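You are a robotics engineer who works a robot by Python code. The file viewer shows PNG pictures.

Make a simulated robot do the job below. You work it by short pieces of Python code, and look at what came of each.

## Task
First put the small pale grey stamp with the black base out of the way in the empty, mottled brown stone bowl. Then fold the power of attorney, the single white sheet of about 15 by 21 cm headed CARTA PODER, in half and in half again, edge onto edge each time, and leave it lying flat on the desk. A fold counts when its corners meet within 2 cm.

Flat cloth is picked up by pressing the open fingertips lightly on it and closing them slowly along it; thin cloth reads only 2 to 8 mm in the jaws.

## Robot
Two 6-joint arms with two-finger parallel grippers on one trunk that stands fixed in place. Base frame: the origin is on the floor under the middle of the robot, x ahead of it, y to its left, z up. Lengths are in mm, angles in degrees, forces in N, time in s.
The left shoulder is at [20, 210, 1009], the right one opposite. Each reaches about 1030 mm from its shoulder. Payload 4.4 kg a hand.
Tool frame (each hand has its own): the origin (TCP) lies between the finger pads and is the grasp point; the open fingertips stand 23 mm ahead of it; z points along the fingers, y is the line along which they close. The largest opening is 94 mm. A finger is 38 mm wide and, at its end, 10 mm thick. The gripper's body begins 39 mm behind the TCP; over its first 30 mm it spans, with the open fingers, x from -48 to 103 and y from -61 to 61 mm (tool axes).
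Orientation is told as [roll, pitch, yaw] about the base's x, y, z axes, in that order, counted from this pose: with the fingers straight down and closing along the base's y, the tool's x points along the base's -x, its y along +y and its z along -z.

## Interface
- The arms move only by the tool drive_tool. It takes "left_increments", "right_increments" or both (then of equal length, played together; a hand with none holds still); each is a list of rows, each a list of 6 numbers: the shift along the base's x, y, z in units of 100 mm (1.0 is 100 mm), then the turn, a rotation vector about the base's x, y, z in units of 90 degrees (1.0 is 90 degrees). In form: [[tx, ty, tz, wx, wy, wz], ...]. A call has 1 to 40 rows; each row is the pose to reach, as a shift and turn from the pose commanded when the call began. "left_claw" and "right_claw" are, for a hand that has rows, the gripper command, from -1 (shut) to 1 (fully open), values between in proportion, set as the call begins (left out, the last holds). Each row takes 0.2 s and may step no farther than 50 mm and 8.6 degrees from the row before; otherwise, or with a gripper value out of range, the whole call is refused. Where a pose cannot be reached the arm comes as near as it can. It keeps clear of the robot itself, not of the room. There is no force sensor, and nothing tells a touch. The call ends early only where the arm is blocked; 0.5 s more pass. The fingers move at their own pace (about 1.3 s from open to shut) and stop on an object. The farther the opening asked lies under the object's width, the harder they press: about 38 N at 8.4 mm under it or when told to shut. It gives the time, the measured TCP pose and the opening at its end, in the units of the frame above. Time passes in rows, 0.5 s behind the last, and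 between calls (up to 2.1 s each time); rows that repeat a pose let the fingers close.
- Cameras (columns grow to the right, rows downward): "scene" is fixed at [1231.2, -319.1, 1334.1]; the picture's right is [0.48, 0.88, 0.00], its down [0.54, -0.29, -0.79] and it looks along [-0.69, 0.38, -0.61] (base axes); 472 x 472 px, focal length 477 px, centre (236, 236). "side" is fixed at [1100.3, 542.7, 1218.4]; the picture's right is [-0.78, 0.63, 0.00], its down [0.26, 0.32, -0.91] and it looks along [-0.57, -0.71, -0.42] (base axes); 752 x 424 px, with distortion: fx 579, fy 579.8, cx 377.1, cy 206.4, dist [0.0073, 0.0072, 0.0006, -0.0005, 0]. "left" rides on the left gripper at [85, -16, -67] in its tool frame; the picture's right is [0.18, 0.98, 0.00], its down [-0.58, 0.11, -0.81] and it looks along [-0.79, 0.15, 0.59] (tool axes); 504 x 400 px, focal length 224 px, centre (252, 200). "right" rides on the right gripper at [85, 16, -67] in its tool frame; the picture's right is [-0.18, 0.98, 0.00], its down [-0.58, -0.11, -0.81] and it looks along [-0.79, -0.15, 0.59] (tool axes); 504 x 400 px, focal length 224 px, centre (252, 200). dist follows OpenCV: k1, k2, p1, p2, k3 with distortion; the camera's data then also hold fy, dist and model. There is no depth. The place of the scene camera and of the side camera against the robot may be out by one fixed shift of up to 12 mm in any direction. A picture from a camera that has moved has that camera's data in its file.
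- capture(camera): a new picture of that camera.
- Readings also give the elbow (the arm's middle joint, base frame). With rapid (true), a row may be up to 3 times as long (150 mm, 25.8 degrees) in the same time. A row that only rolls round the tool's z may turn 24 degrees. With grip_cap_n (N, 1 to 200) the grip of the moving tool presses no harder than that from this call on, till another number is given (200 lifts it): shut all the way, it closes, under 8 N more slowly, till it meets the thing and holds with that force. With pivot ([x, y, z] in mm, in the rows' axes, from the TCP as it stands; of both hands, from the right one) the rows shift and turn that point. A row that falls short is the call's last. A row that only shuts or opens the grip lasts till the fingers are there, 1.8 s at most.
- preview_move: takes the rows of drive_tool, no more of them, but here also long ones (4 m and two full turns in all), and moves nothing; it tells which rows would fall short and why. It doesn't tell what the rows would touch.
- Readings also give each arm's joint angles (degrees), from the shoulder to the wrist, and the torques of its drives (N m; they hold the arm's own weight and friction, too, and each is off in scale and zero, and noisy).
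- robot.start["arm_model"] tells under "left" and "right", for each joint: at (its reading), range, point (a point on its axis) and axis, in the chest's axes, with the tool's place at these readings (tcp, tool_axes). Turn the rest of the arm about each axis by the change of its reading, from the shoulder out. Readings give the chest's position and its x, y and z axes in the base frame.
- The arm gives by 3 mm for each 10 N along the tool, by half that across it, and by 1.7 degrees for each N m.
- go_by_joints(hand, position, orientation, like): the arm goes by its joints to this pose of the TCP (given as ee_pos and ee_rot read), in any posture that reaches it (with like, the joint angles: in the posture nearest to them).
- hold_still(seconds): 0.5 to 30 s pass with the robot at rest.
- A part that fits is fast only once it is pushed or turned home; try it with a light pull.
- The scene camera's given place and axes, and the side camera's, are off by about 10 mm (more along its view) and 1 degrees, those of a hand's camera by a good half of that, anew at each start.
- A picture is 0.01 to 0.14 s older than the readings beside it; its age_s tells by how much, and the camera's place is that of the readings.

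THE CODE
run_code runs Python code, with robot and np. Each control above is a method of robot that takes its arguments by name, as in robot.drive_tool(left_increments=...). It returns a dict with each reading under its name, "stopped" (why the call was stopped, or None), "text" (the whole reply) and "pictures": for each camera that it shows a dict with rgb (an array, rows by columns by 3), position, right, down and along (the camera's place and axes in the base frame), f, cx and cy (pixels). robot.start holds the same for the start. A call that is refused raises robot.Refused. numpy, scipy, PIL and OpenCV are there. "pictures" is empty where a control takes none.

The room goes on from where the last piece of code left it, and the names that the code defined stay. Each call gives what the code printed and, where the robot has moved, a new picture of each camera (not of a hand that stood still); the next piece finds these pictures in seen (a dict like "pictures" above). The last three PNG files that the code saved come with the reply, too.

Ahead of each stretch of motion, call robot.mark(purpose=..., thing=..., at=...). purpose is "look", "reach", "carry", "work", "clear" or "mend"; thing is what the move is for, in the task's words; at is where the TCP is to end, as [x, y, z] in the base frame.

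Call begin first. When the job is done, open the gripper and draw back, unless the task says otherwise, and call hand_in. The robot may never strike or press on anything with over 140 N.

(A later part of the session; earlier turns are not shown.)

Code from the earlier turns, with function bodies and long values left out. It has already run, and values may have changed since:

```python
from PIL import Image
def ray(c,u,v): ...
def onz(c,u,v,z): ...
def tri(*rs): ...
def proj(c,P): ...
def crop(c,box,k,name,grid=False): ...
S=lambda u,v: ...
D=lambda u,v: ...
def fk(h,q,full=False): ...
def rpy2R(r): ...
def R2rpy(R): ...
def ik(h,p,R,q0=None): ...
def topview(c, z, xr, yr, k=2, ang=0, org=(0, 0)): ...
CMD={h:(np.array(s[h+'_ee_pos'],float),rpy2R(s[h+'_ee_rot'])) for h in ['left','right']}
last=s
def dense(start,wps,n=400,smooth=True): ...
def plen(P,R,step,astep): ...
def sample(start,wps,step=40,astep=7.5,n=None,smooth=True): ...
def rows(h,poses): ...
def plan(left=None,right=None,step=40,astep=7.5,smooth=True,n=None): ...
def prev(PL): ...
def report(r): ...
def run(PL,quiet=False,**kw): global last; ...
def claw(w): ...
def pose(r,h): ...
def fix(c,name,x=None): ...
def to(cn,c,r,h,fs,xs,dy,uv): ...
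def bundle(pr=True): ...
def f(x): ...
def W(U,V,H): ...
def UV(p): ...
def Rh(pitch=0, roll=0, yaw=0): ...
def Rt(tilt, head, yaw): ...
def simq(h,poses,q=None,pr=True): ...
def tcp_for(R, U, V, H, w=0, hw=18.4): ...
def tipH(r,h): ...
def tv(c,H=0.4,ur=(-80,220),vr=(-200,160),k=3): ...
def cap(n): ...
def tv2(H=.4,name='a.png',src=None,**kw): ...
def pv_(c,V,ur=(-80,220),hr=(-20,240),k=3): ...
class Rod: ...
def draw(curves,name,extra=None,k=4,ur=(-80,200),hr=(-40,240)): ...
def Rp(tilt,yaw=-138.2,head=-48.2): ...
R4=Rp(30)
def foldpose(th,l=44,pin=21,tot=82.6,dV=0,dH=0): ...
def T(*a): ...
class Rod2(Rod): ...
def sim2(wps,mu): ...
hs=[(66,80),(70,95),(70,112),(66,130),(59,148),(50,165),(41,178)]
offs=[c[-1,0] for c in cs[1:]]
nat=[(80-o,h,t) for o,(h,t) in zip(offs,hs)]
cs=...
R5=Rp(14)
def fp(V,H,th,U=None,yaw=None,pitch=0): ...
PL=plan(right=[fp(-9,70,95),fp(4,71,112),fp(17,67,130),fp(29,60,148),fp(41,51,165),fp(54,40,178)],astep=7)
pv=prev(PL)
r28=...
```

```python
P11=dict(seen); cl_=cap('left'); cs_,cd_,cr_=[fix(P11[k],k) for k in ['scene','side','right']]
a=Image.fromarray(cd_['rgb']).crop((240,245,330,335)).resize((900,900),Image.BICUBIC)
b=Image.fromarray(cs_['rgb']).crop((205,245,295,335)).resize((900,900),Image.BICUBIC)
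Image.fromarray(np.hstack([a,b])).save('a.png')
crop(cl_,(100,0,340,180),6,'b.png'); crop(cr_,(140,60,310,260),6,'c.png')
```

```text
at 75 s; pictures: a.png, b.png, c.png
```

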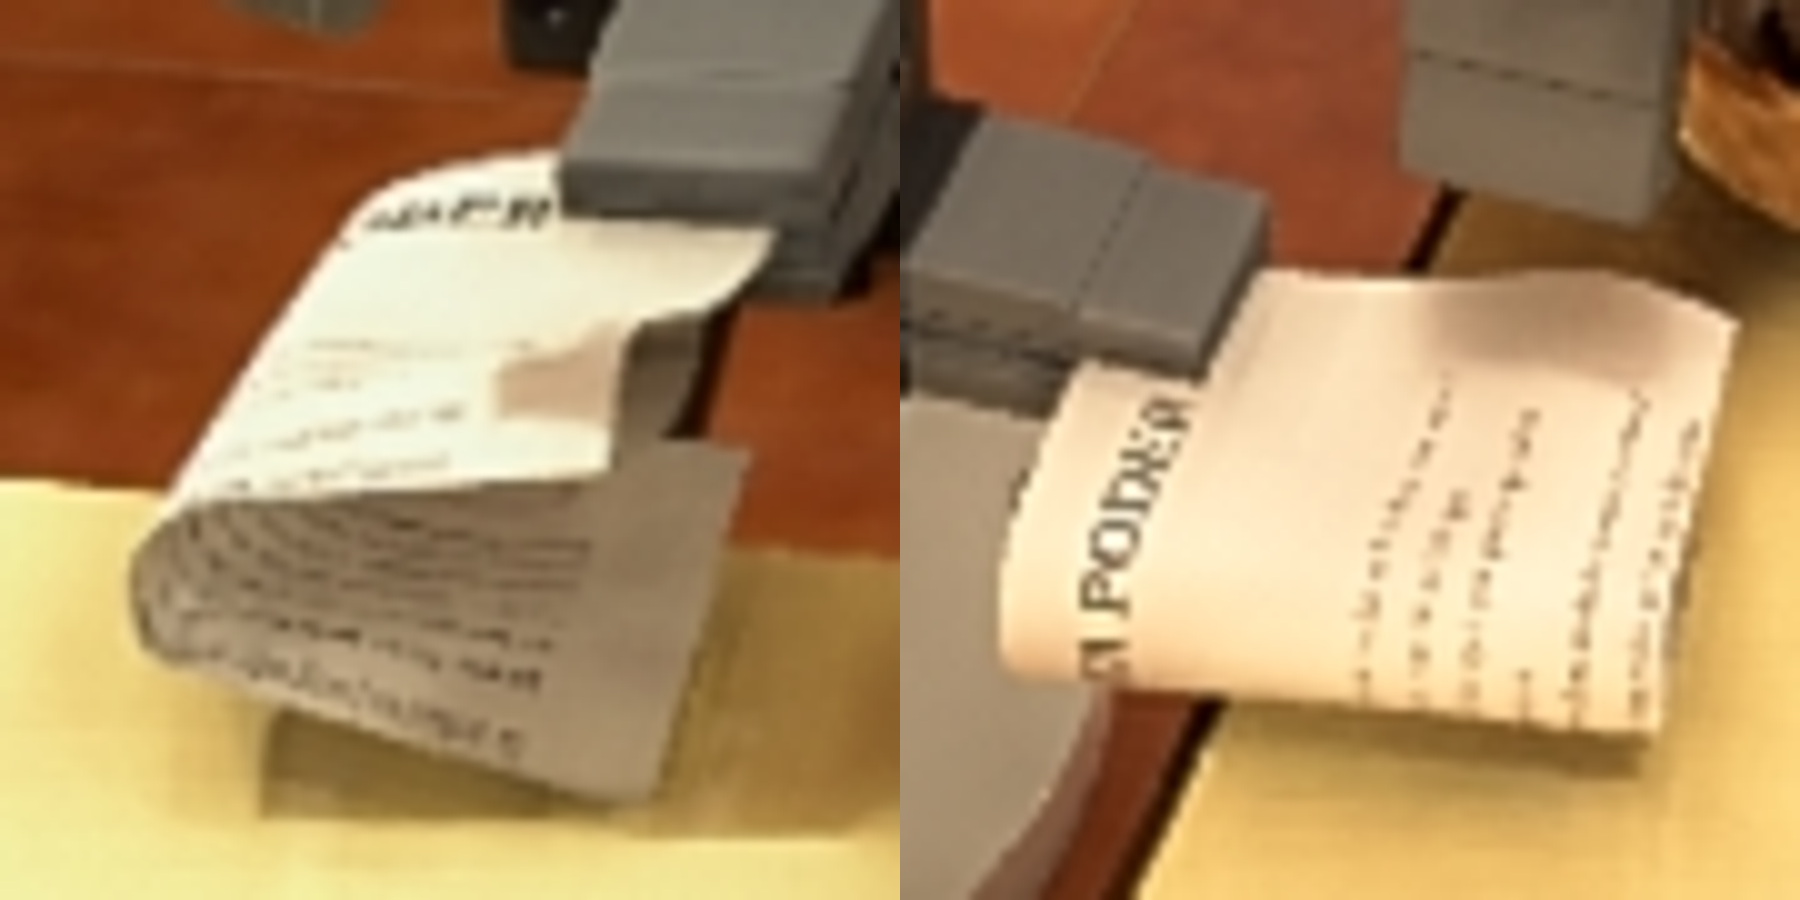

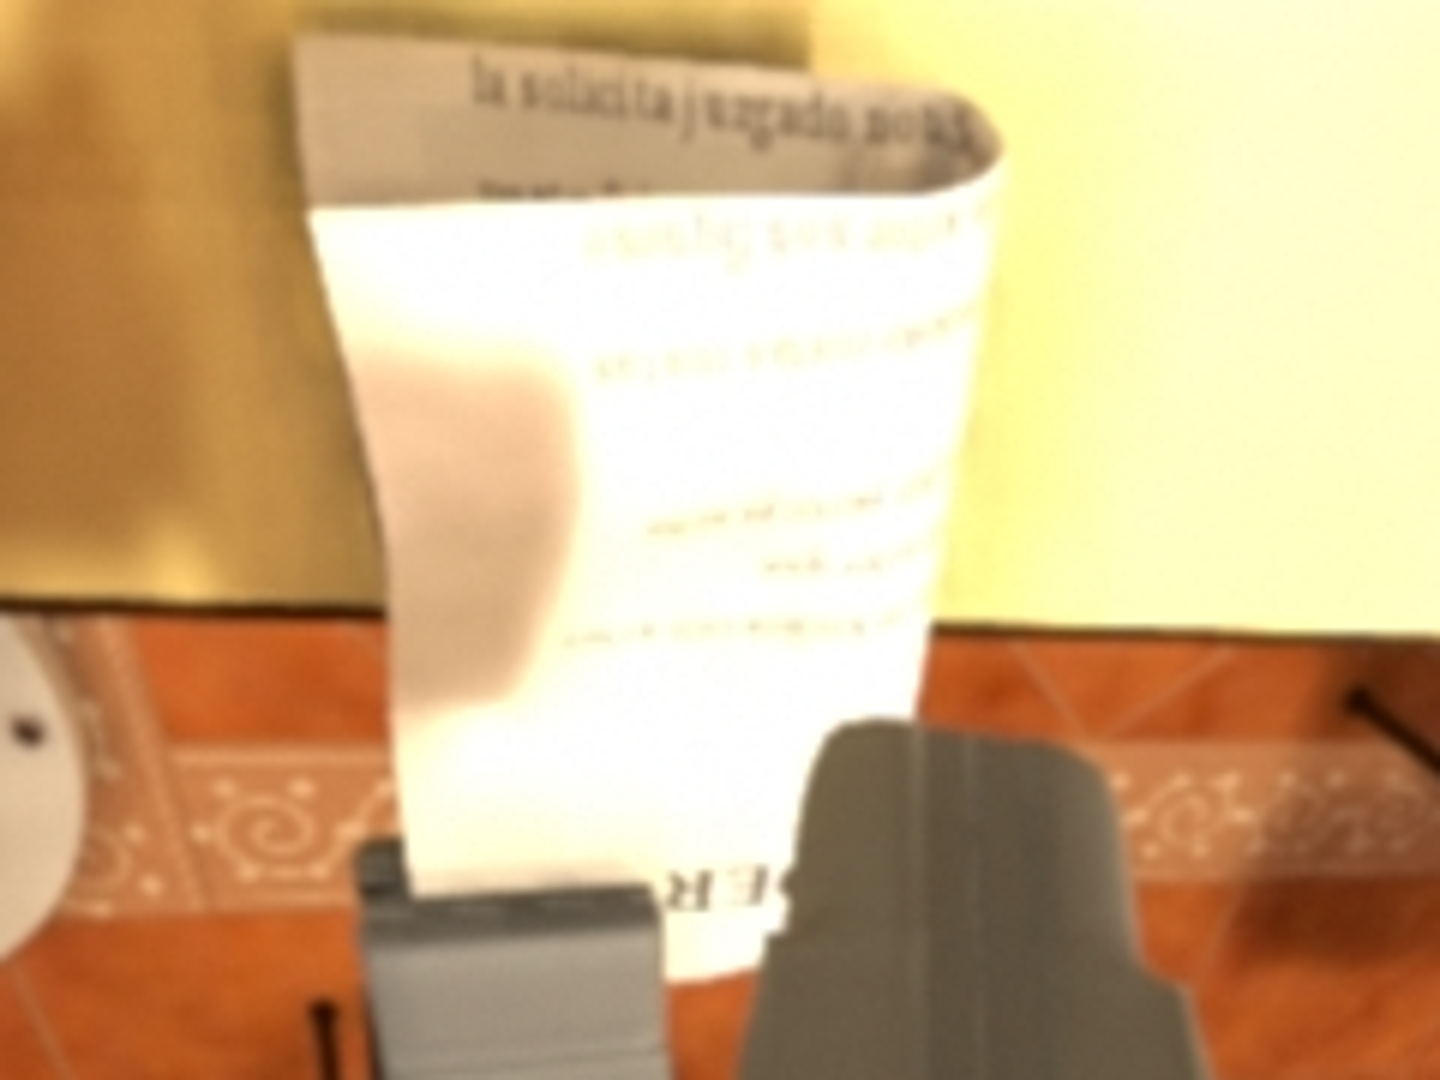

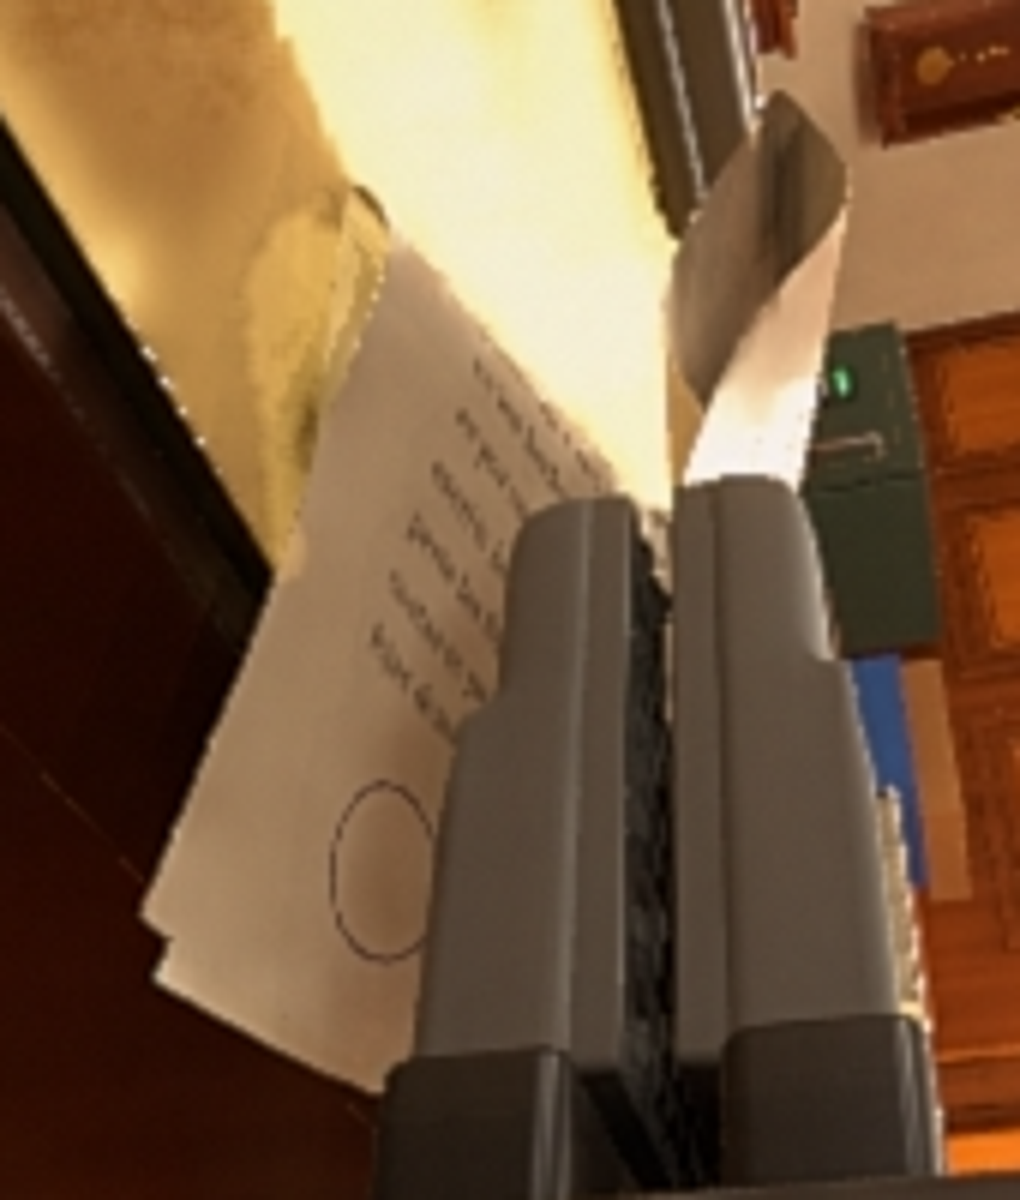

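```python
d_=lambda u,v:(cd_,240+u/10,245+v/10); s_=lambda u,v:(cs_,205+(u-900)/10,245+v/10); l_=lambda u,v:(cl_,100+u/6,v/6); r_=lambda u,v:(cr_,140+u/6,60+v/6)
print('top far',T(d_(610,470),s_(1738,322),l_(310,212),r_(778,90)))
print('base far',T(d_(655,803),l_(296,36),r_(392,228)))
print('base near',T(d_(752,452),r_(140,915)), UV(onz(*r_(140,915),760.5)),UV(onz(*d_(752,452),760.5)))
print('top at fingertip',T(d_(778,230),s_(1258,272),l_(410,892)))
print('apex far',T(d_(130,585),l_(1003,150),s_(1668,640)))
print('apex near',UV(onz(*s_(1002,620),780)))
print(UV(r28['right_ee_pos']))
```

```text
top far (array([64.8, 65.1, 53.8]), [0.5, 0.9, 2.4, 1.4])
base far (array([60.2, 65.4,  2.5]), [3.1, 0.8, 2.9])
base near (array([-35.4,  55.1,  -9.1]), [0.1, 0.1]) [-44.7  67.2   0.3] [-21.4  59.    0.3]
top at fingertip (array([-15.6,  65.2,  41. ]), [0.7, 1.2, 1.2])
apex far (array([71. ,  5.1, 38.8]), [4.4, 2.9, 3.1])
apex near [-33.4  -4.1  19.8]
[-36.5  52.5  40.7]
at 75 s; pictures: none, as the robot has not moved
```

```python
print('base near inner',T(d_(752,452),r_(153,978)))
R6=Rp(12)
PL=plan(right=[fp(53,28,180,U=-37.5,yaw=0.5),fp(52,18,180,U=-37.5,yaw=0)],left=[(tcp_for(R6,36,16,62),R6)],step=12)
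pv=prev(PL)
if 'every row is in reach' in pv['text']: r29=run(PL)
```

```text
base near inner (array([-39.3,  52.9, -10.1]), [1.8, 1.8])
every row is in reach
left [804.3 -52.3 847.8] rot [  11.8   -0.2 -138.1] err [-0.5 -0.6  1. ] [0.  0.3 0.1] w 0.0 
   q [-21.4, 72.1, 0.0, 55.1, -17.1, 50.7, -107.4] tau [-15.41, -37.62, -0.57, -9.56, -1.19, -0.46, 0.05]
right [723.5 -70.6 778.6] rot [ 90.    0.1 -47.9] err [ 0.8 -0.4  0.4] [0.1 0.1 0.3] w 1.7 
   q [9.8, 69.4, 0.0, 88.7, 123.4, 63.5, -86.4] tau [-11.24, -30.21, -0.16, -2.61, 0.64, 0.91, 0.03]
stopped None t 76.3
at 76 s; pictures: scene, right, left, side
```

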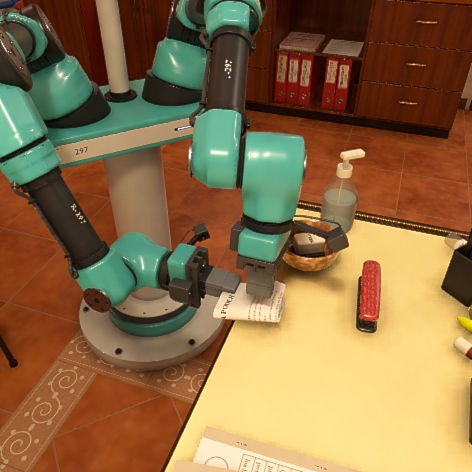

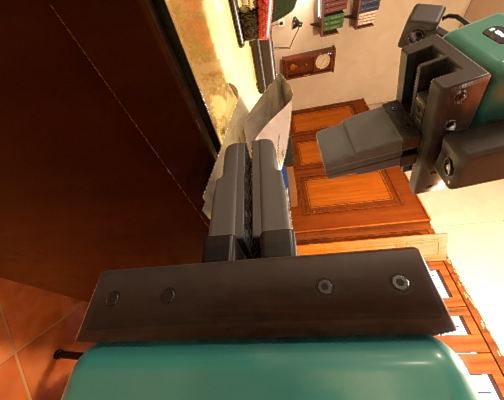

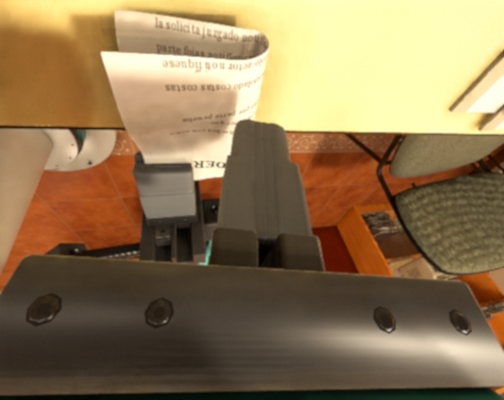

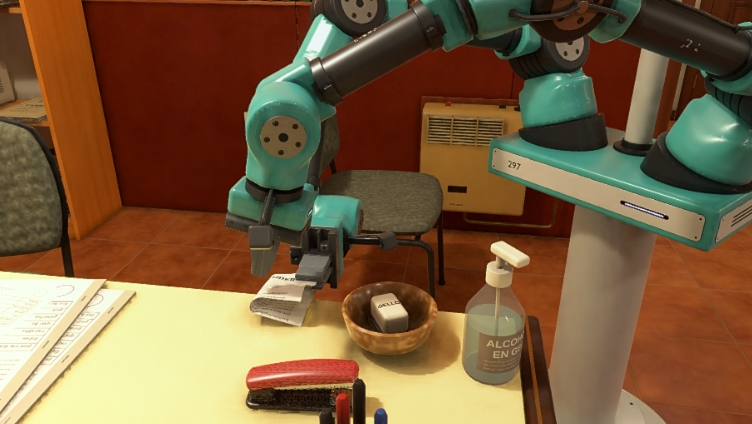

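```python
P12=dict(seen); cs_,cd_,cr_,cl_=[fix(P12[k],k) for k in ['scene','side','right','left']]
def pair(name='a.png',db=(240,250),sb=(205,250)):
    a=Image.fromarray(cd_['rgb']).crop((*db,db[0]+90,db[1]+90)).resize((900,900),Image.BICUBIC)
    b=Image.fromarray(cs_['rgb']).crop((*sb,sb[0]+90,sb[1]+90)).resize((900,900),Image.BICUBIC)
    Image.fromarray(np.hstack([a,b])).save(name)
pair(); crop(cl_,(80,0,320,200),6,'b.png'); crop(cr_,(160,60,330,260),6,'c.png')
```

```text
at 76 s; pictures: a.png, b.png, c.png
```

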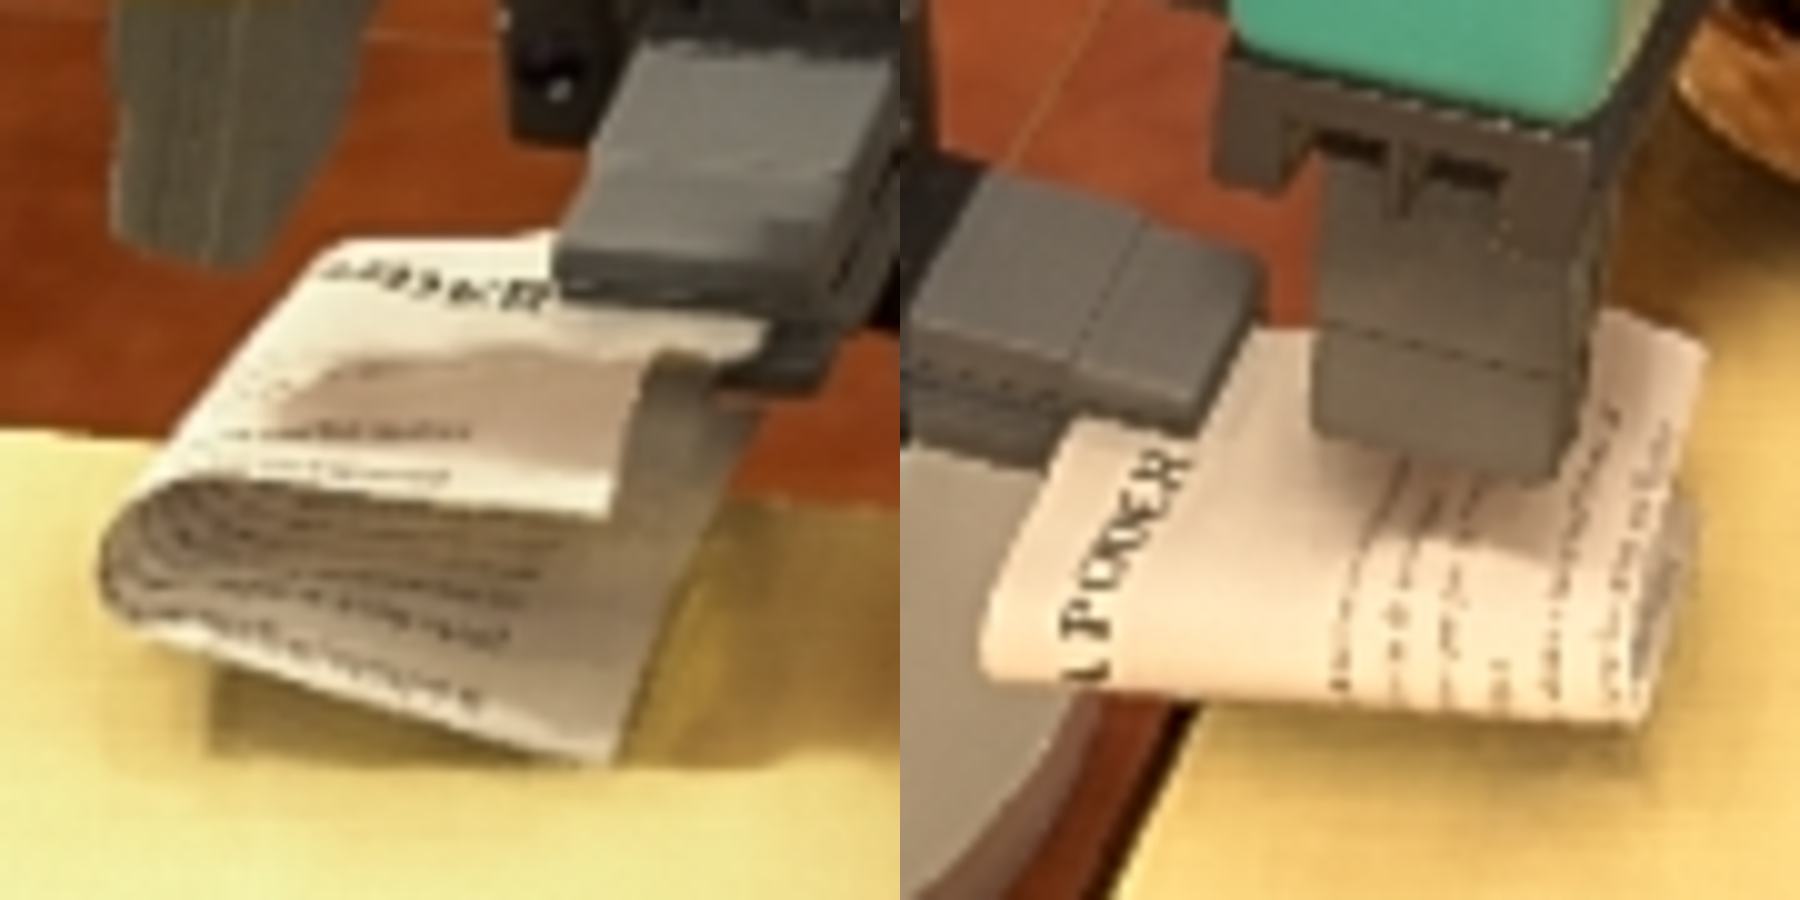

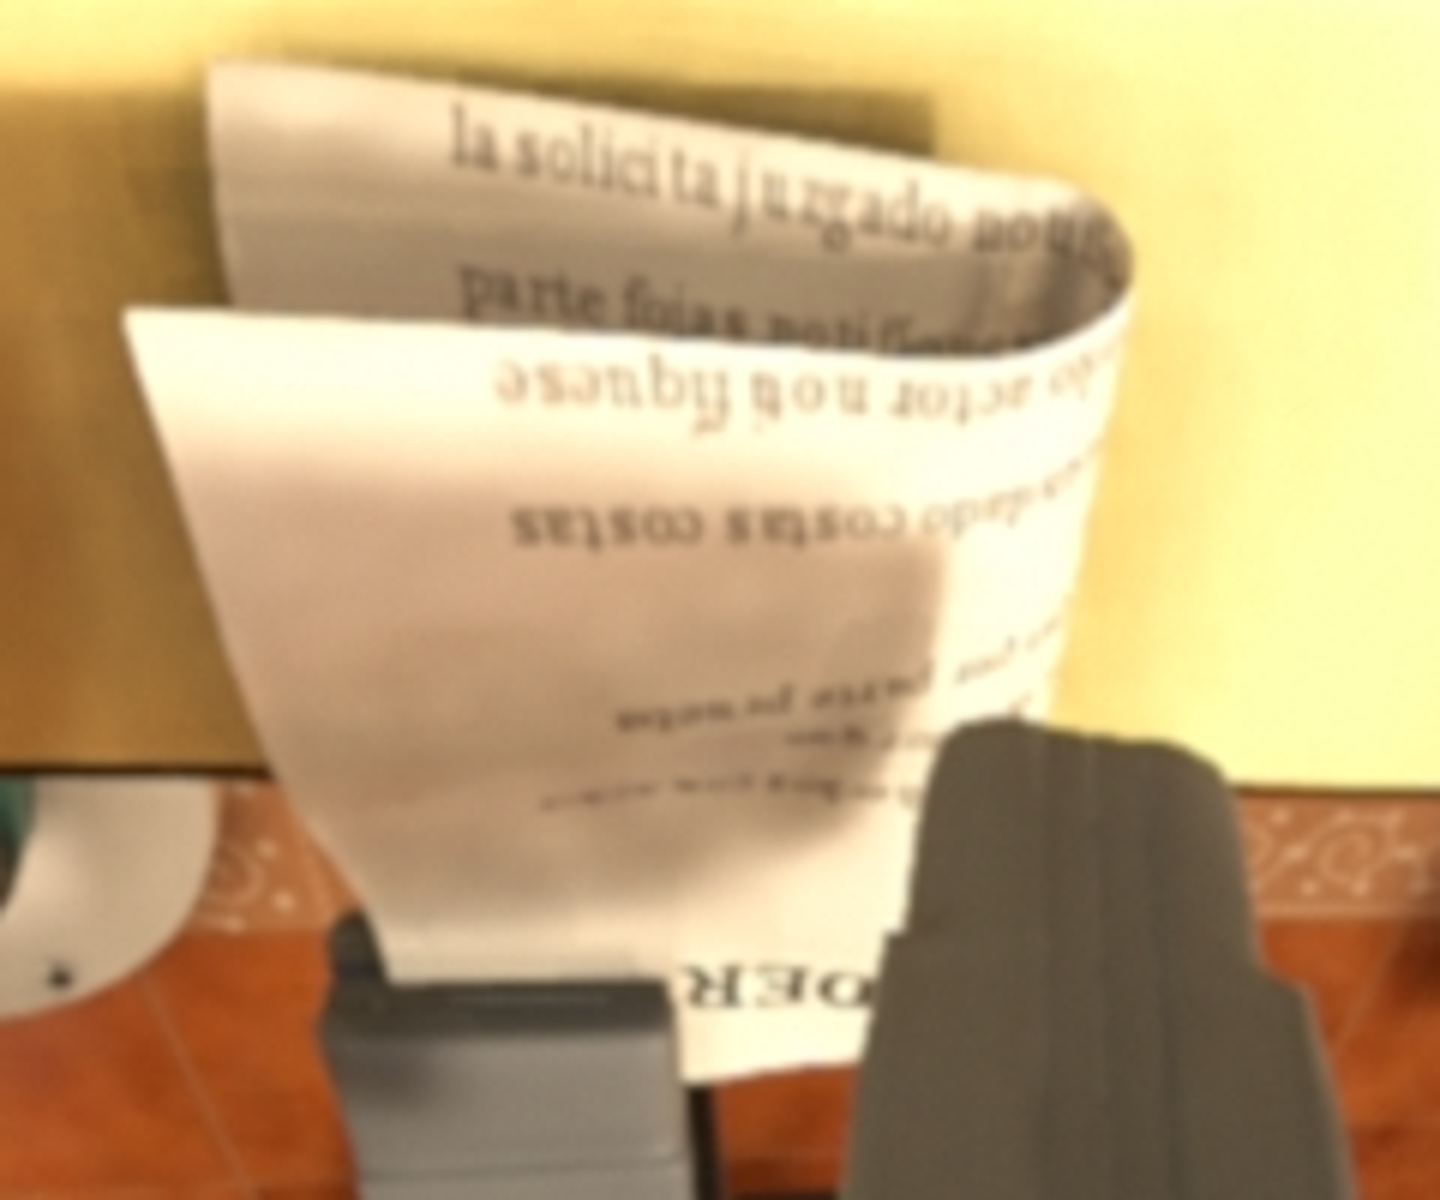

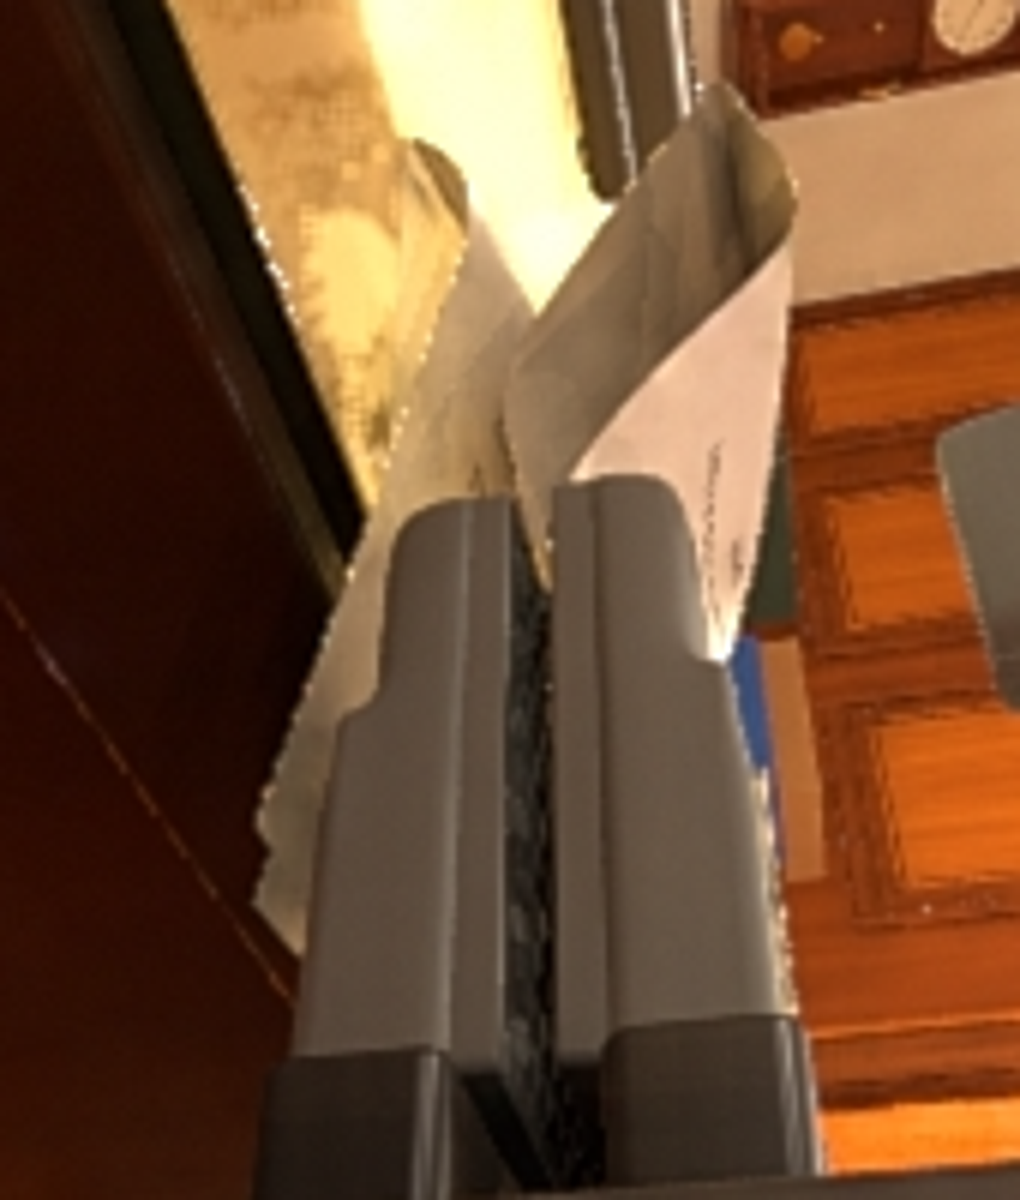

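```python
d_=lambda u,v:(cd_,240+u/10,250+v/10); s_=lambda u,v:(cs_,205+(u-900)/10,250+v/10); l_=lambda u,v:(cl_,80+u/6,v/6); r_=lambda u,v:(cr_,160+u/6,60+v/6)
print('top far',T(d_(610,520),s_(1710,348),l_(122,308),r_(722,80)), T(d_(610,520),s_(1710,348)))
print('base far',T(d_(612,767),l_(208,58),r_(470,205)), T(d_(612,767),r_(470,205)),T(l_(208,58),r_(470,205)))
print('top at fingertip',T(d_(770,322),s_(1250,328),l_(388,980)))
for h in [-8,-4,0]: print(h,'base near',UV(onz(*r_(255,822),760.2+h)),UV(onz(*r_(255,902),760.2+h)), 'edge in side',UV(onz(*d_(765,410),760.2+h)))
print('base edge at desk edge', UV(onz(*r_(362,540),761)),UV(onz(*d_(715,500),761)))
print('apex far',T(d_(100,570),l_(1133,270),s_(1645,660)))
print(UV(r29['right_ee_pos']))
```

```text
top far (array([62.5, 63.1, 37.8]), [1.2, 0.5, 1.2, 0.6]) (array([62.8, 63.9, 37.1]), [0.4, 0.4])
base far (array([63.7, 59.5,  3.3]), [4.6, 1.7, 5.9]) (array([62.8, 58.7,  2.9]), [5.2, 5.2]) (array([63.7, 57.5,  6.3]), [3.3, 3.3])
top at fingertip (array([-15.5,  63.5,  17.6]), [0.3, 0.3, 0.3])
-8 base near [-34.3  57.5  -8. ] [-40.7  55.3  -8. ] edge in side [-32.1  57.9  -8. ]
-4 base near [-40.8  65.5  -4. ] [-46.6  63.5  -4. ] edge in side [-26.1  59.6  -4. ]
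0 base near [-47.4  73.5   0. ] [-52.5  71.7   0. ] edge in side [-20.1  61.3   0. ]
base edge at desk edge [-8.3 63.2  0.8] [ 4.3 60.4  0.8]
apex far (array([69.7, -0.9, 30.5]), [3.1, 2.2, 2.1])
[-37.2  51.1  18.4]
at 76 s; pictures: none, as the robot has not moved
```

```python
R7=Rp(7)
print(ik('left',tcp_for(R7,35,2,0),R7,last['left_joint angles']), ik('left',tcp_for(Rp(10),54,-3,0),Rp(10),last['left_joint angles']))
sl=sample(CMD['left'],[(tcp_for(R7,35,9,42),R7),(tcp_for(R7,35,5,18),R7),(tcp_for(R7,35,2,-2.0),R7)],step=8)
sr=sample(CMD['right'],[fp(48.5,17.5,180,U=-37.5,yaw=0)],n=3); sr+=[sr[-1]]*(len(sl)-3)
PL={'left':sl,'right':sr}; pv=prev(PL)
if 'every row is in reach' in pv['text']:
    robot.mark(purpose='work',thing='press the second crease',at=[float(x) for x in tcp_for(R7,35,2,0)])
    r30=run(PL); print(tipH(r30,'left'))
```

```text
(array([ -20.9,   82. ,    0. ,   42.6,  -18.4,   57.6, -107.9]), 2.649075637511234e-13) (array([ -19.6,   83.1,    0. ,   39.1,  -16.8,   56.8, -110.7]), 4.3881409508594825e-13)
every row is in reach
left [815.2 -66.3 786.1] rot [   7.1   -0.3 -138.1] err [ 0.4 -1.9  3.9] [-0.3  0.2  0.1] w 0.0 
   q [-20.9, 81.9, 0.0, 42.6, -18.1, 57.7, -108.0] tau [-12.65, -35.84, -0.1, -8.16, -1.06, -0.6, 0.04]
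right [725.6 -73.1 778.3] rot [ 89.9   0.1 -47.9] err [ 0.6 -0.3  0.6] [0.  0.1 0.3] w 1.7 
   q [9.9, 69.4, 0.0, 88.1, 123.1, 63.1, -85.7] tau [-11.81, -28.72, 0.44, -2.54, -0.11, 1.21, 0.06]
stopped None t 78.9
[[ 15.5   0.3   1.9]
 [ 15.5 -19.6   4.4]
 [ 52.3   0.3   1.7]
 [ 52.3 -19.5   4.2]]
at 79 s; pictures: scene, right, left, side
```

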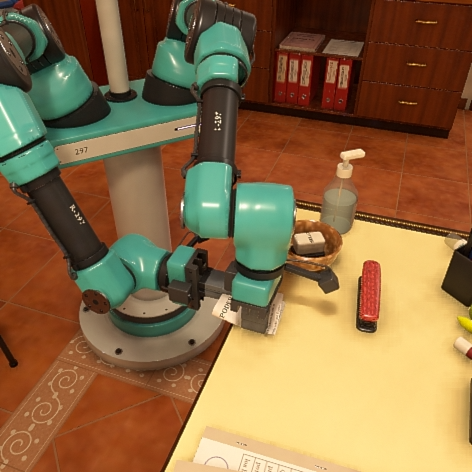

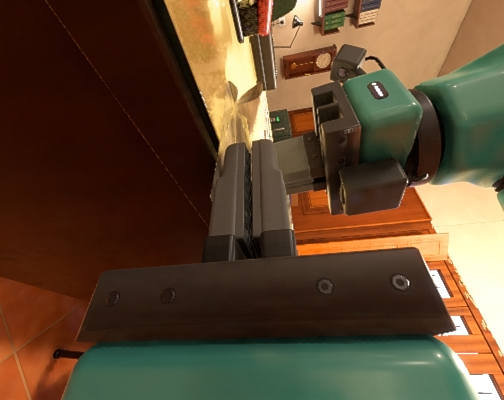

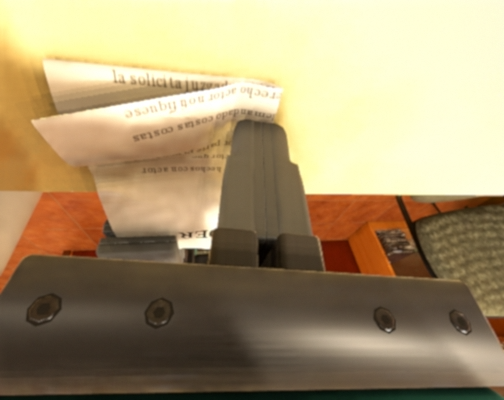

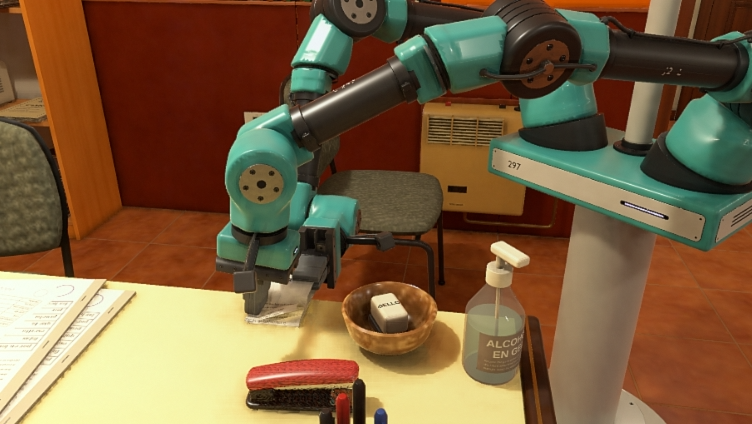

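```python
P13=dict(seen); cs_,cd_,cr_,cl_=[fix(P13[k],k) for k in ['scene','side','right','left']]
pair(db=(235,255),sb=(205,260)); crop(cl_,(10,40,310,260),5,'b.png'); crop(cr_,(180,50,330,220),7,'c.png')
```

```text
at 79 s; pictures: a.png, b.png, c.png
```

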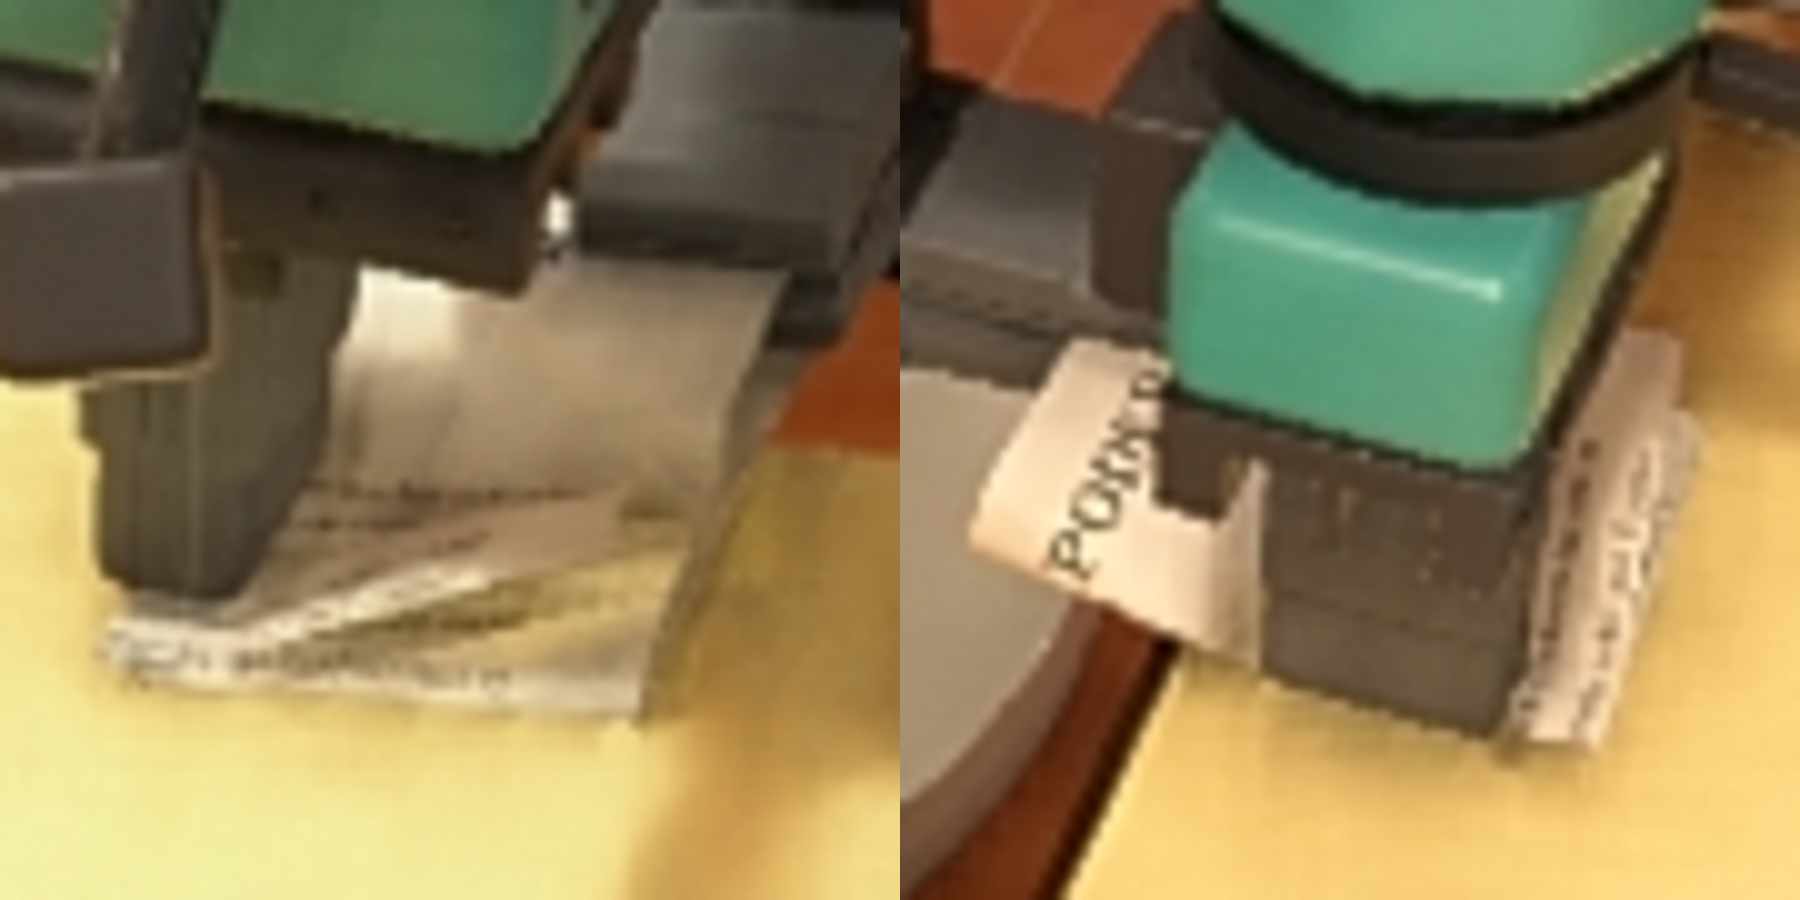

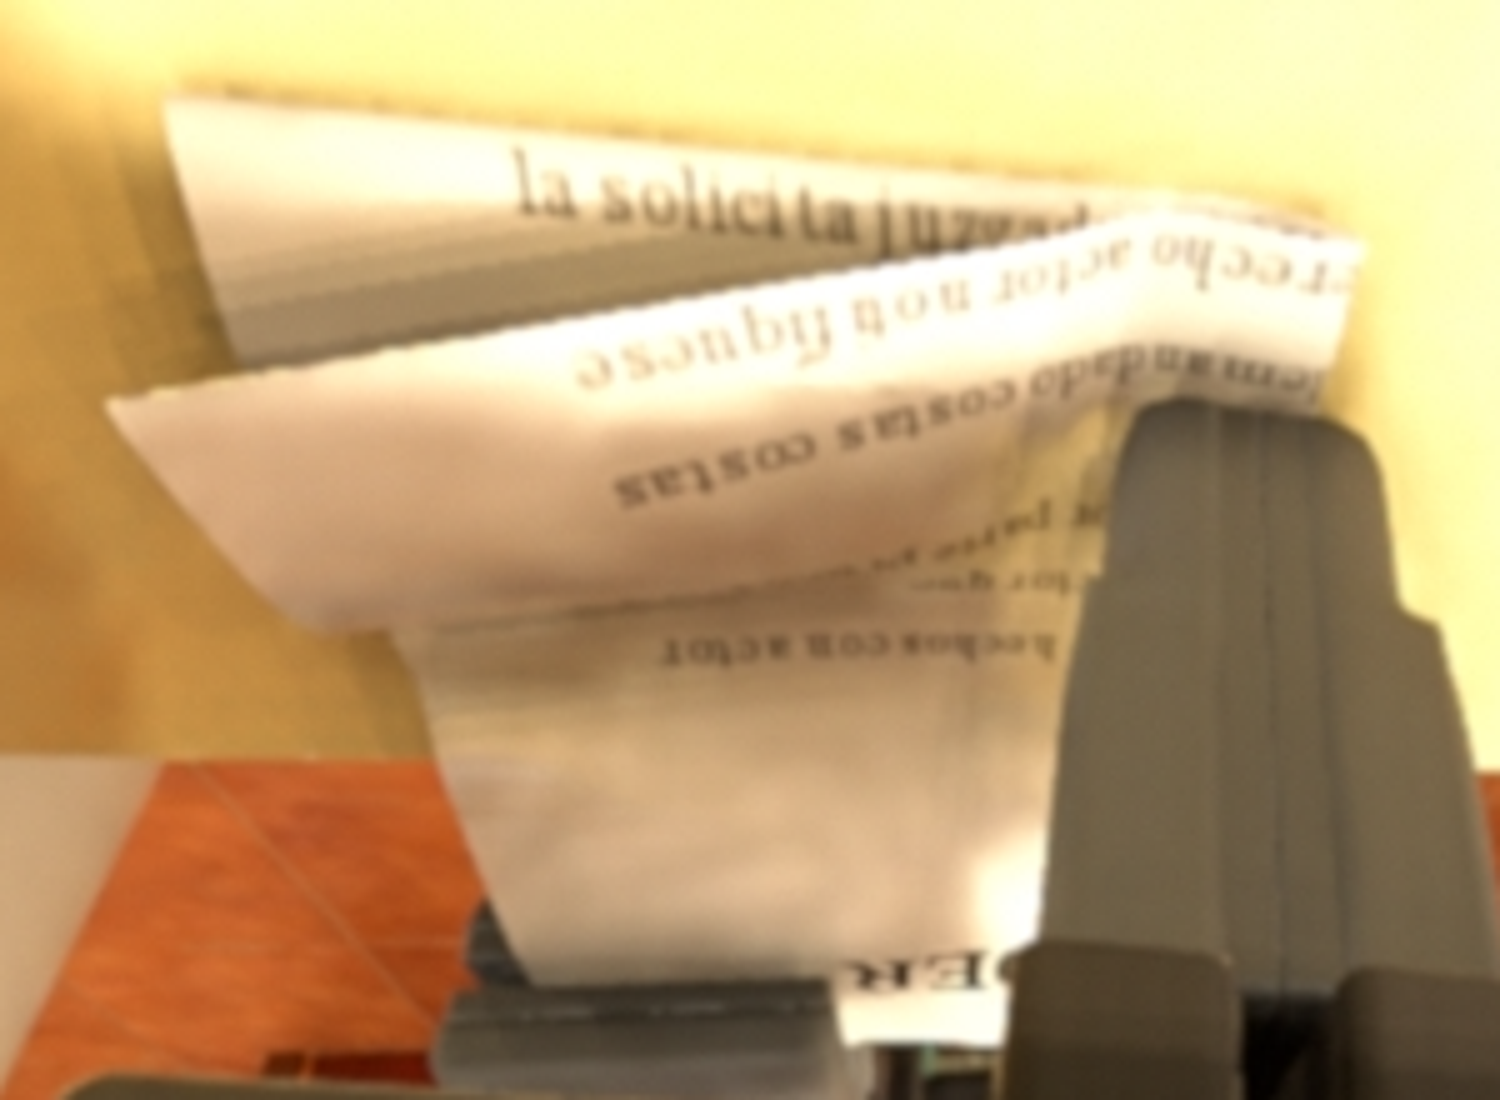

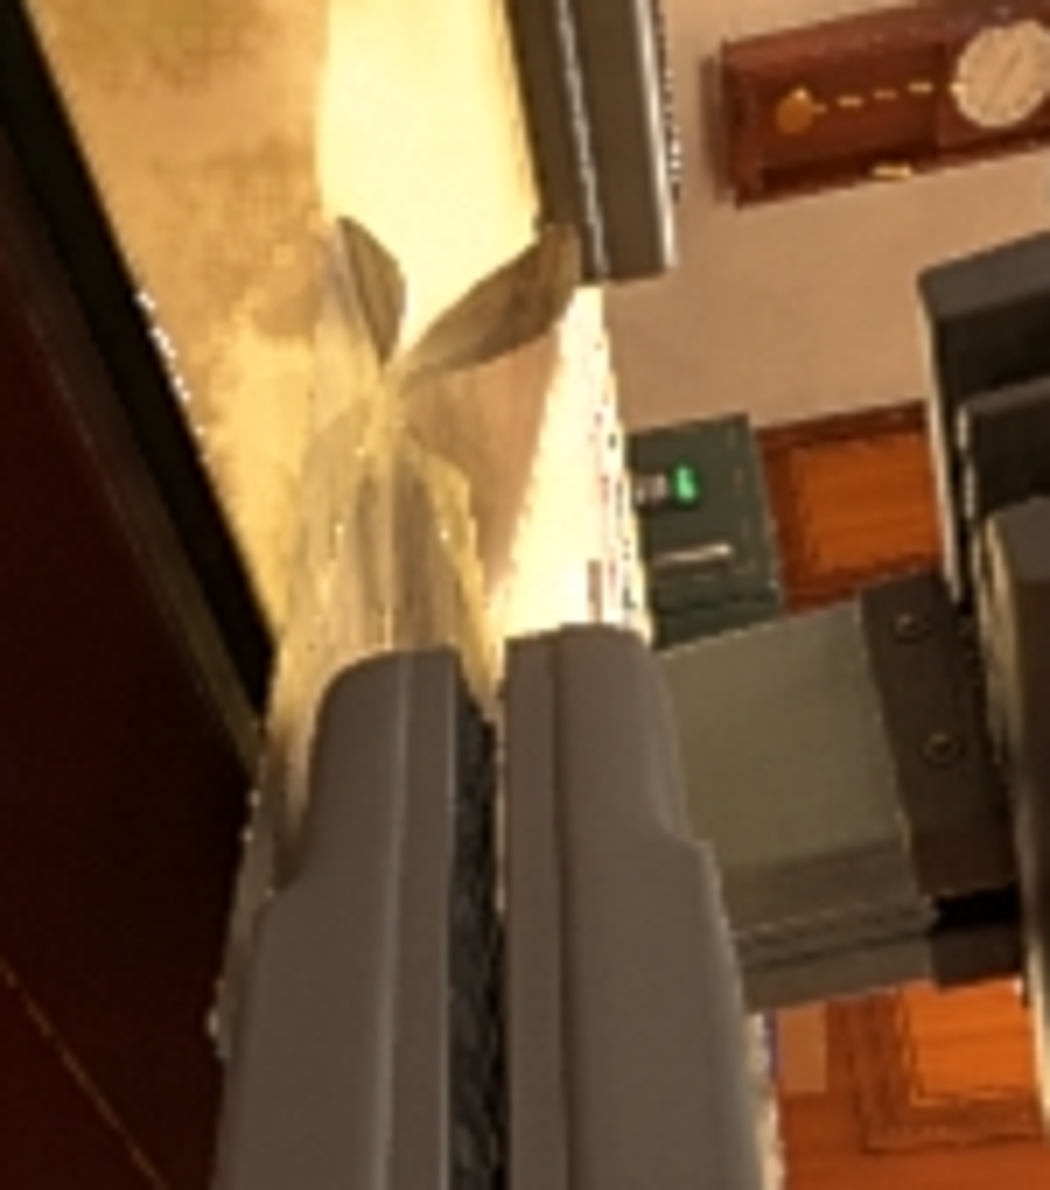

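```python
d_=lambda u,v:(cd_,235+u/10,255+v/10); s_=lambda u,v:(cs_,205+(u-900)/10,260+v/10); l_=lambda u,v:(cl_,10+u/5,40+v/5); r_=lambda u,v:(cr_,180+u/7,50+v/7)
print('base far',T(d_(642,715),s_(1700,420),l_(165,97),r_(337,215)))
print('top far',T(d_(688,540),s_(1680,340),l_(105,400),r_(555,222)))
print('crease far',T(d_(100,650),s_(1597,748),l_(1365,245)))
print('near loop',UV(onz(*s_(970,535),772)))
```

```text
base far (array([64.5, 60.2,  0.4]), [0.6, 1.4, 2.4, 1.6])
top far (array([57.6, 60.6, 20.6]), [4.5, 2.6, 3.7, 2.3])
crease far (array([ 66.5, -13. ,   3.6]), [0.6, 1.0, 1.2])
near loop [-36.  -11.8  11.8]
at 79 s; pictures: none, as the robot has not moved
```

```python
robot.mark(purpose='clear',thing='corner of the folded sheet',at=[float(x) for x in W(-85,48,18)])
seq=[CMD['right']]+sample(CMD['right'],[fp(48.5,17.5,180,U=-85,yaw=0)],n=5)
r31=run({'right':seq},right_claw=claw(10))
```

```text
left [815.4 -66.3 786. ] rot [   7.2   -0.2 -138. ] err [ 0.6 -1.9  3.8] [-0.3  0.   0.2] w 0.0 
   q [-20.9, 82.0, 0.0, 42.6, -18.2, 57.6, -107.8] tau [-12.94, -34.4, 0.16, -7.42, -0.92, -0.54, 0.03]
right [ 689.6 -104.4  778.9] rot [ 89.8   0.2 -47.9] err [-0.   0.   1.2] [0.  0.3 0.3] w 9.5 
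   q [13.4, 66.9, 0.0, 94.6, 121.1, 66.2, -88.8] tau [-10.49, -27.85, -0.38, -1.8, 0.39, 0.98, 0.02]
stopped None t 81.1
at 81 s; pictures: scene, right, side
```

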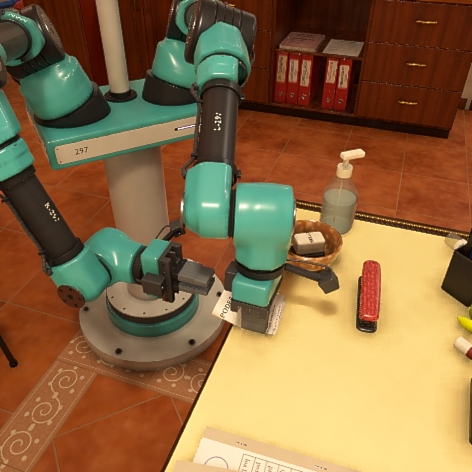

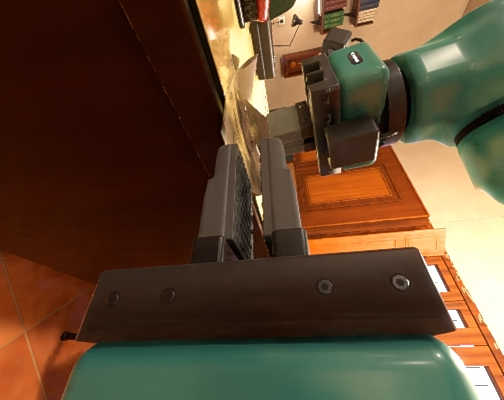

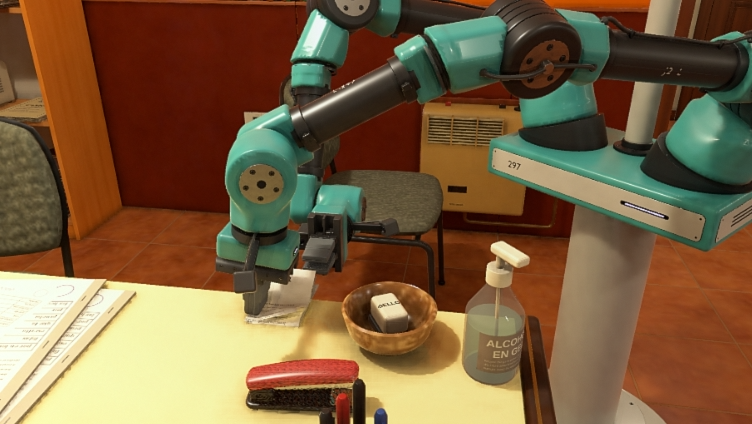

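```python
P14=dict(seen); cl_=cap('left'); cs_,cd_,cr_=[fix(P14[k],k) for k in ['scene','side','right']]
pair(db=(235,255),sb=(205,260)); crop(cl_,(10,40,310,260),5,'b.png'); crop(cr_,(190,40,330,220),7,'c.png')
```

```text
at 81 s; pictures: a.png, b.png, c.png
```

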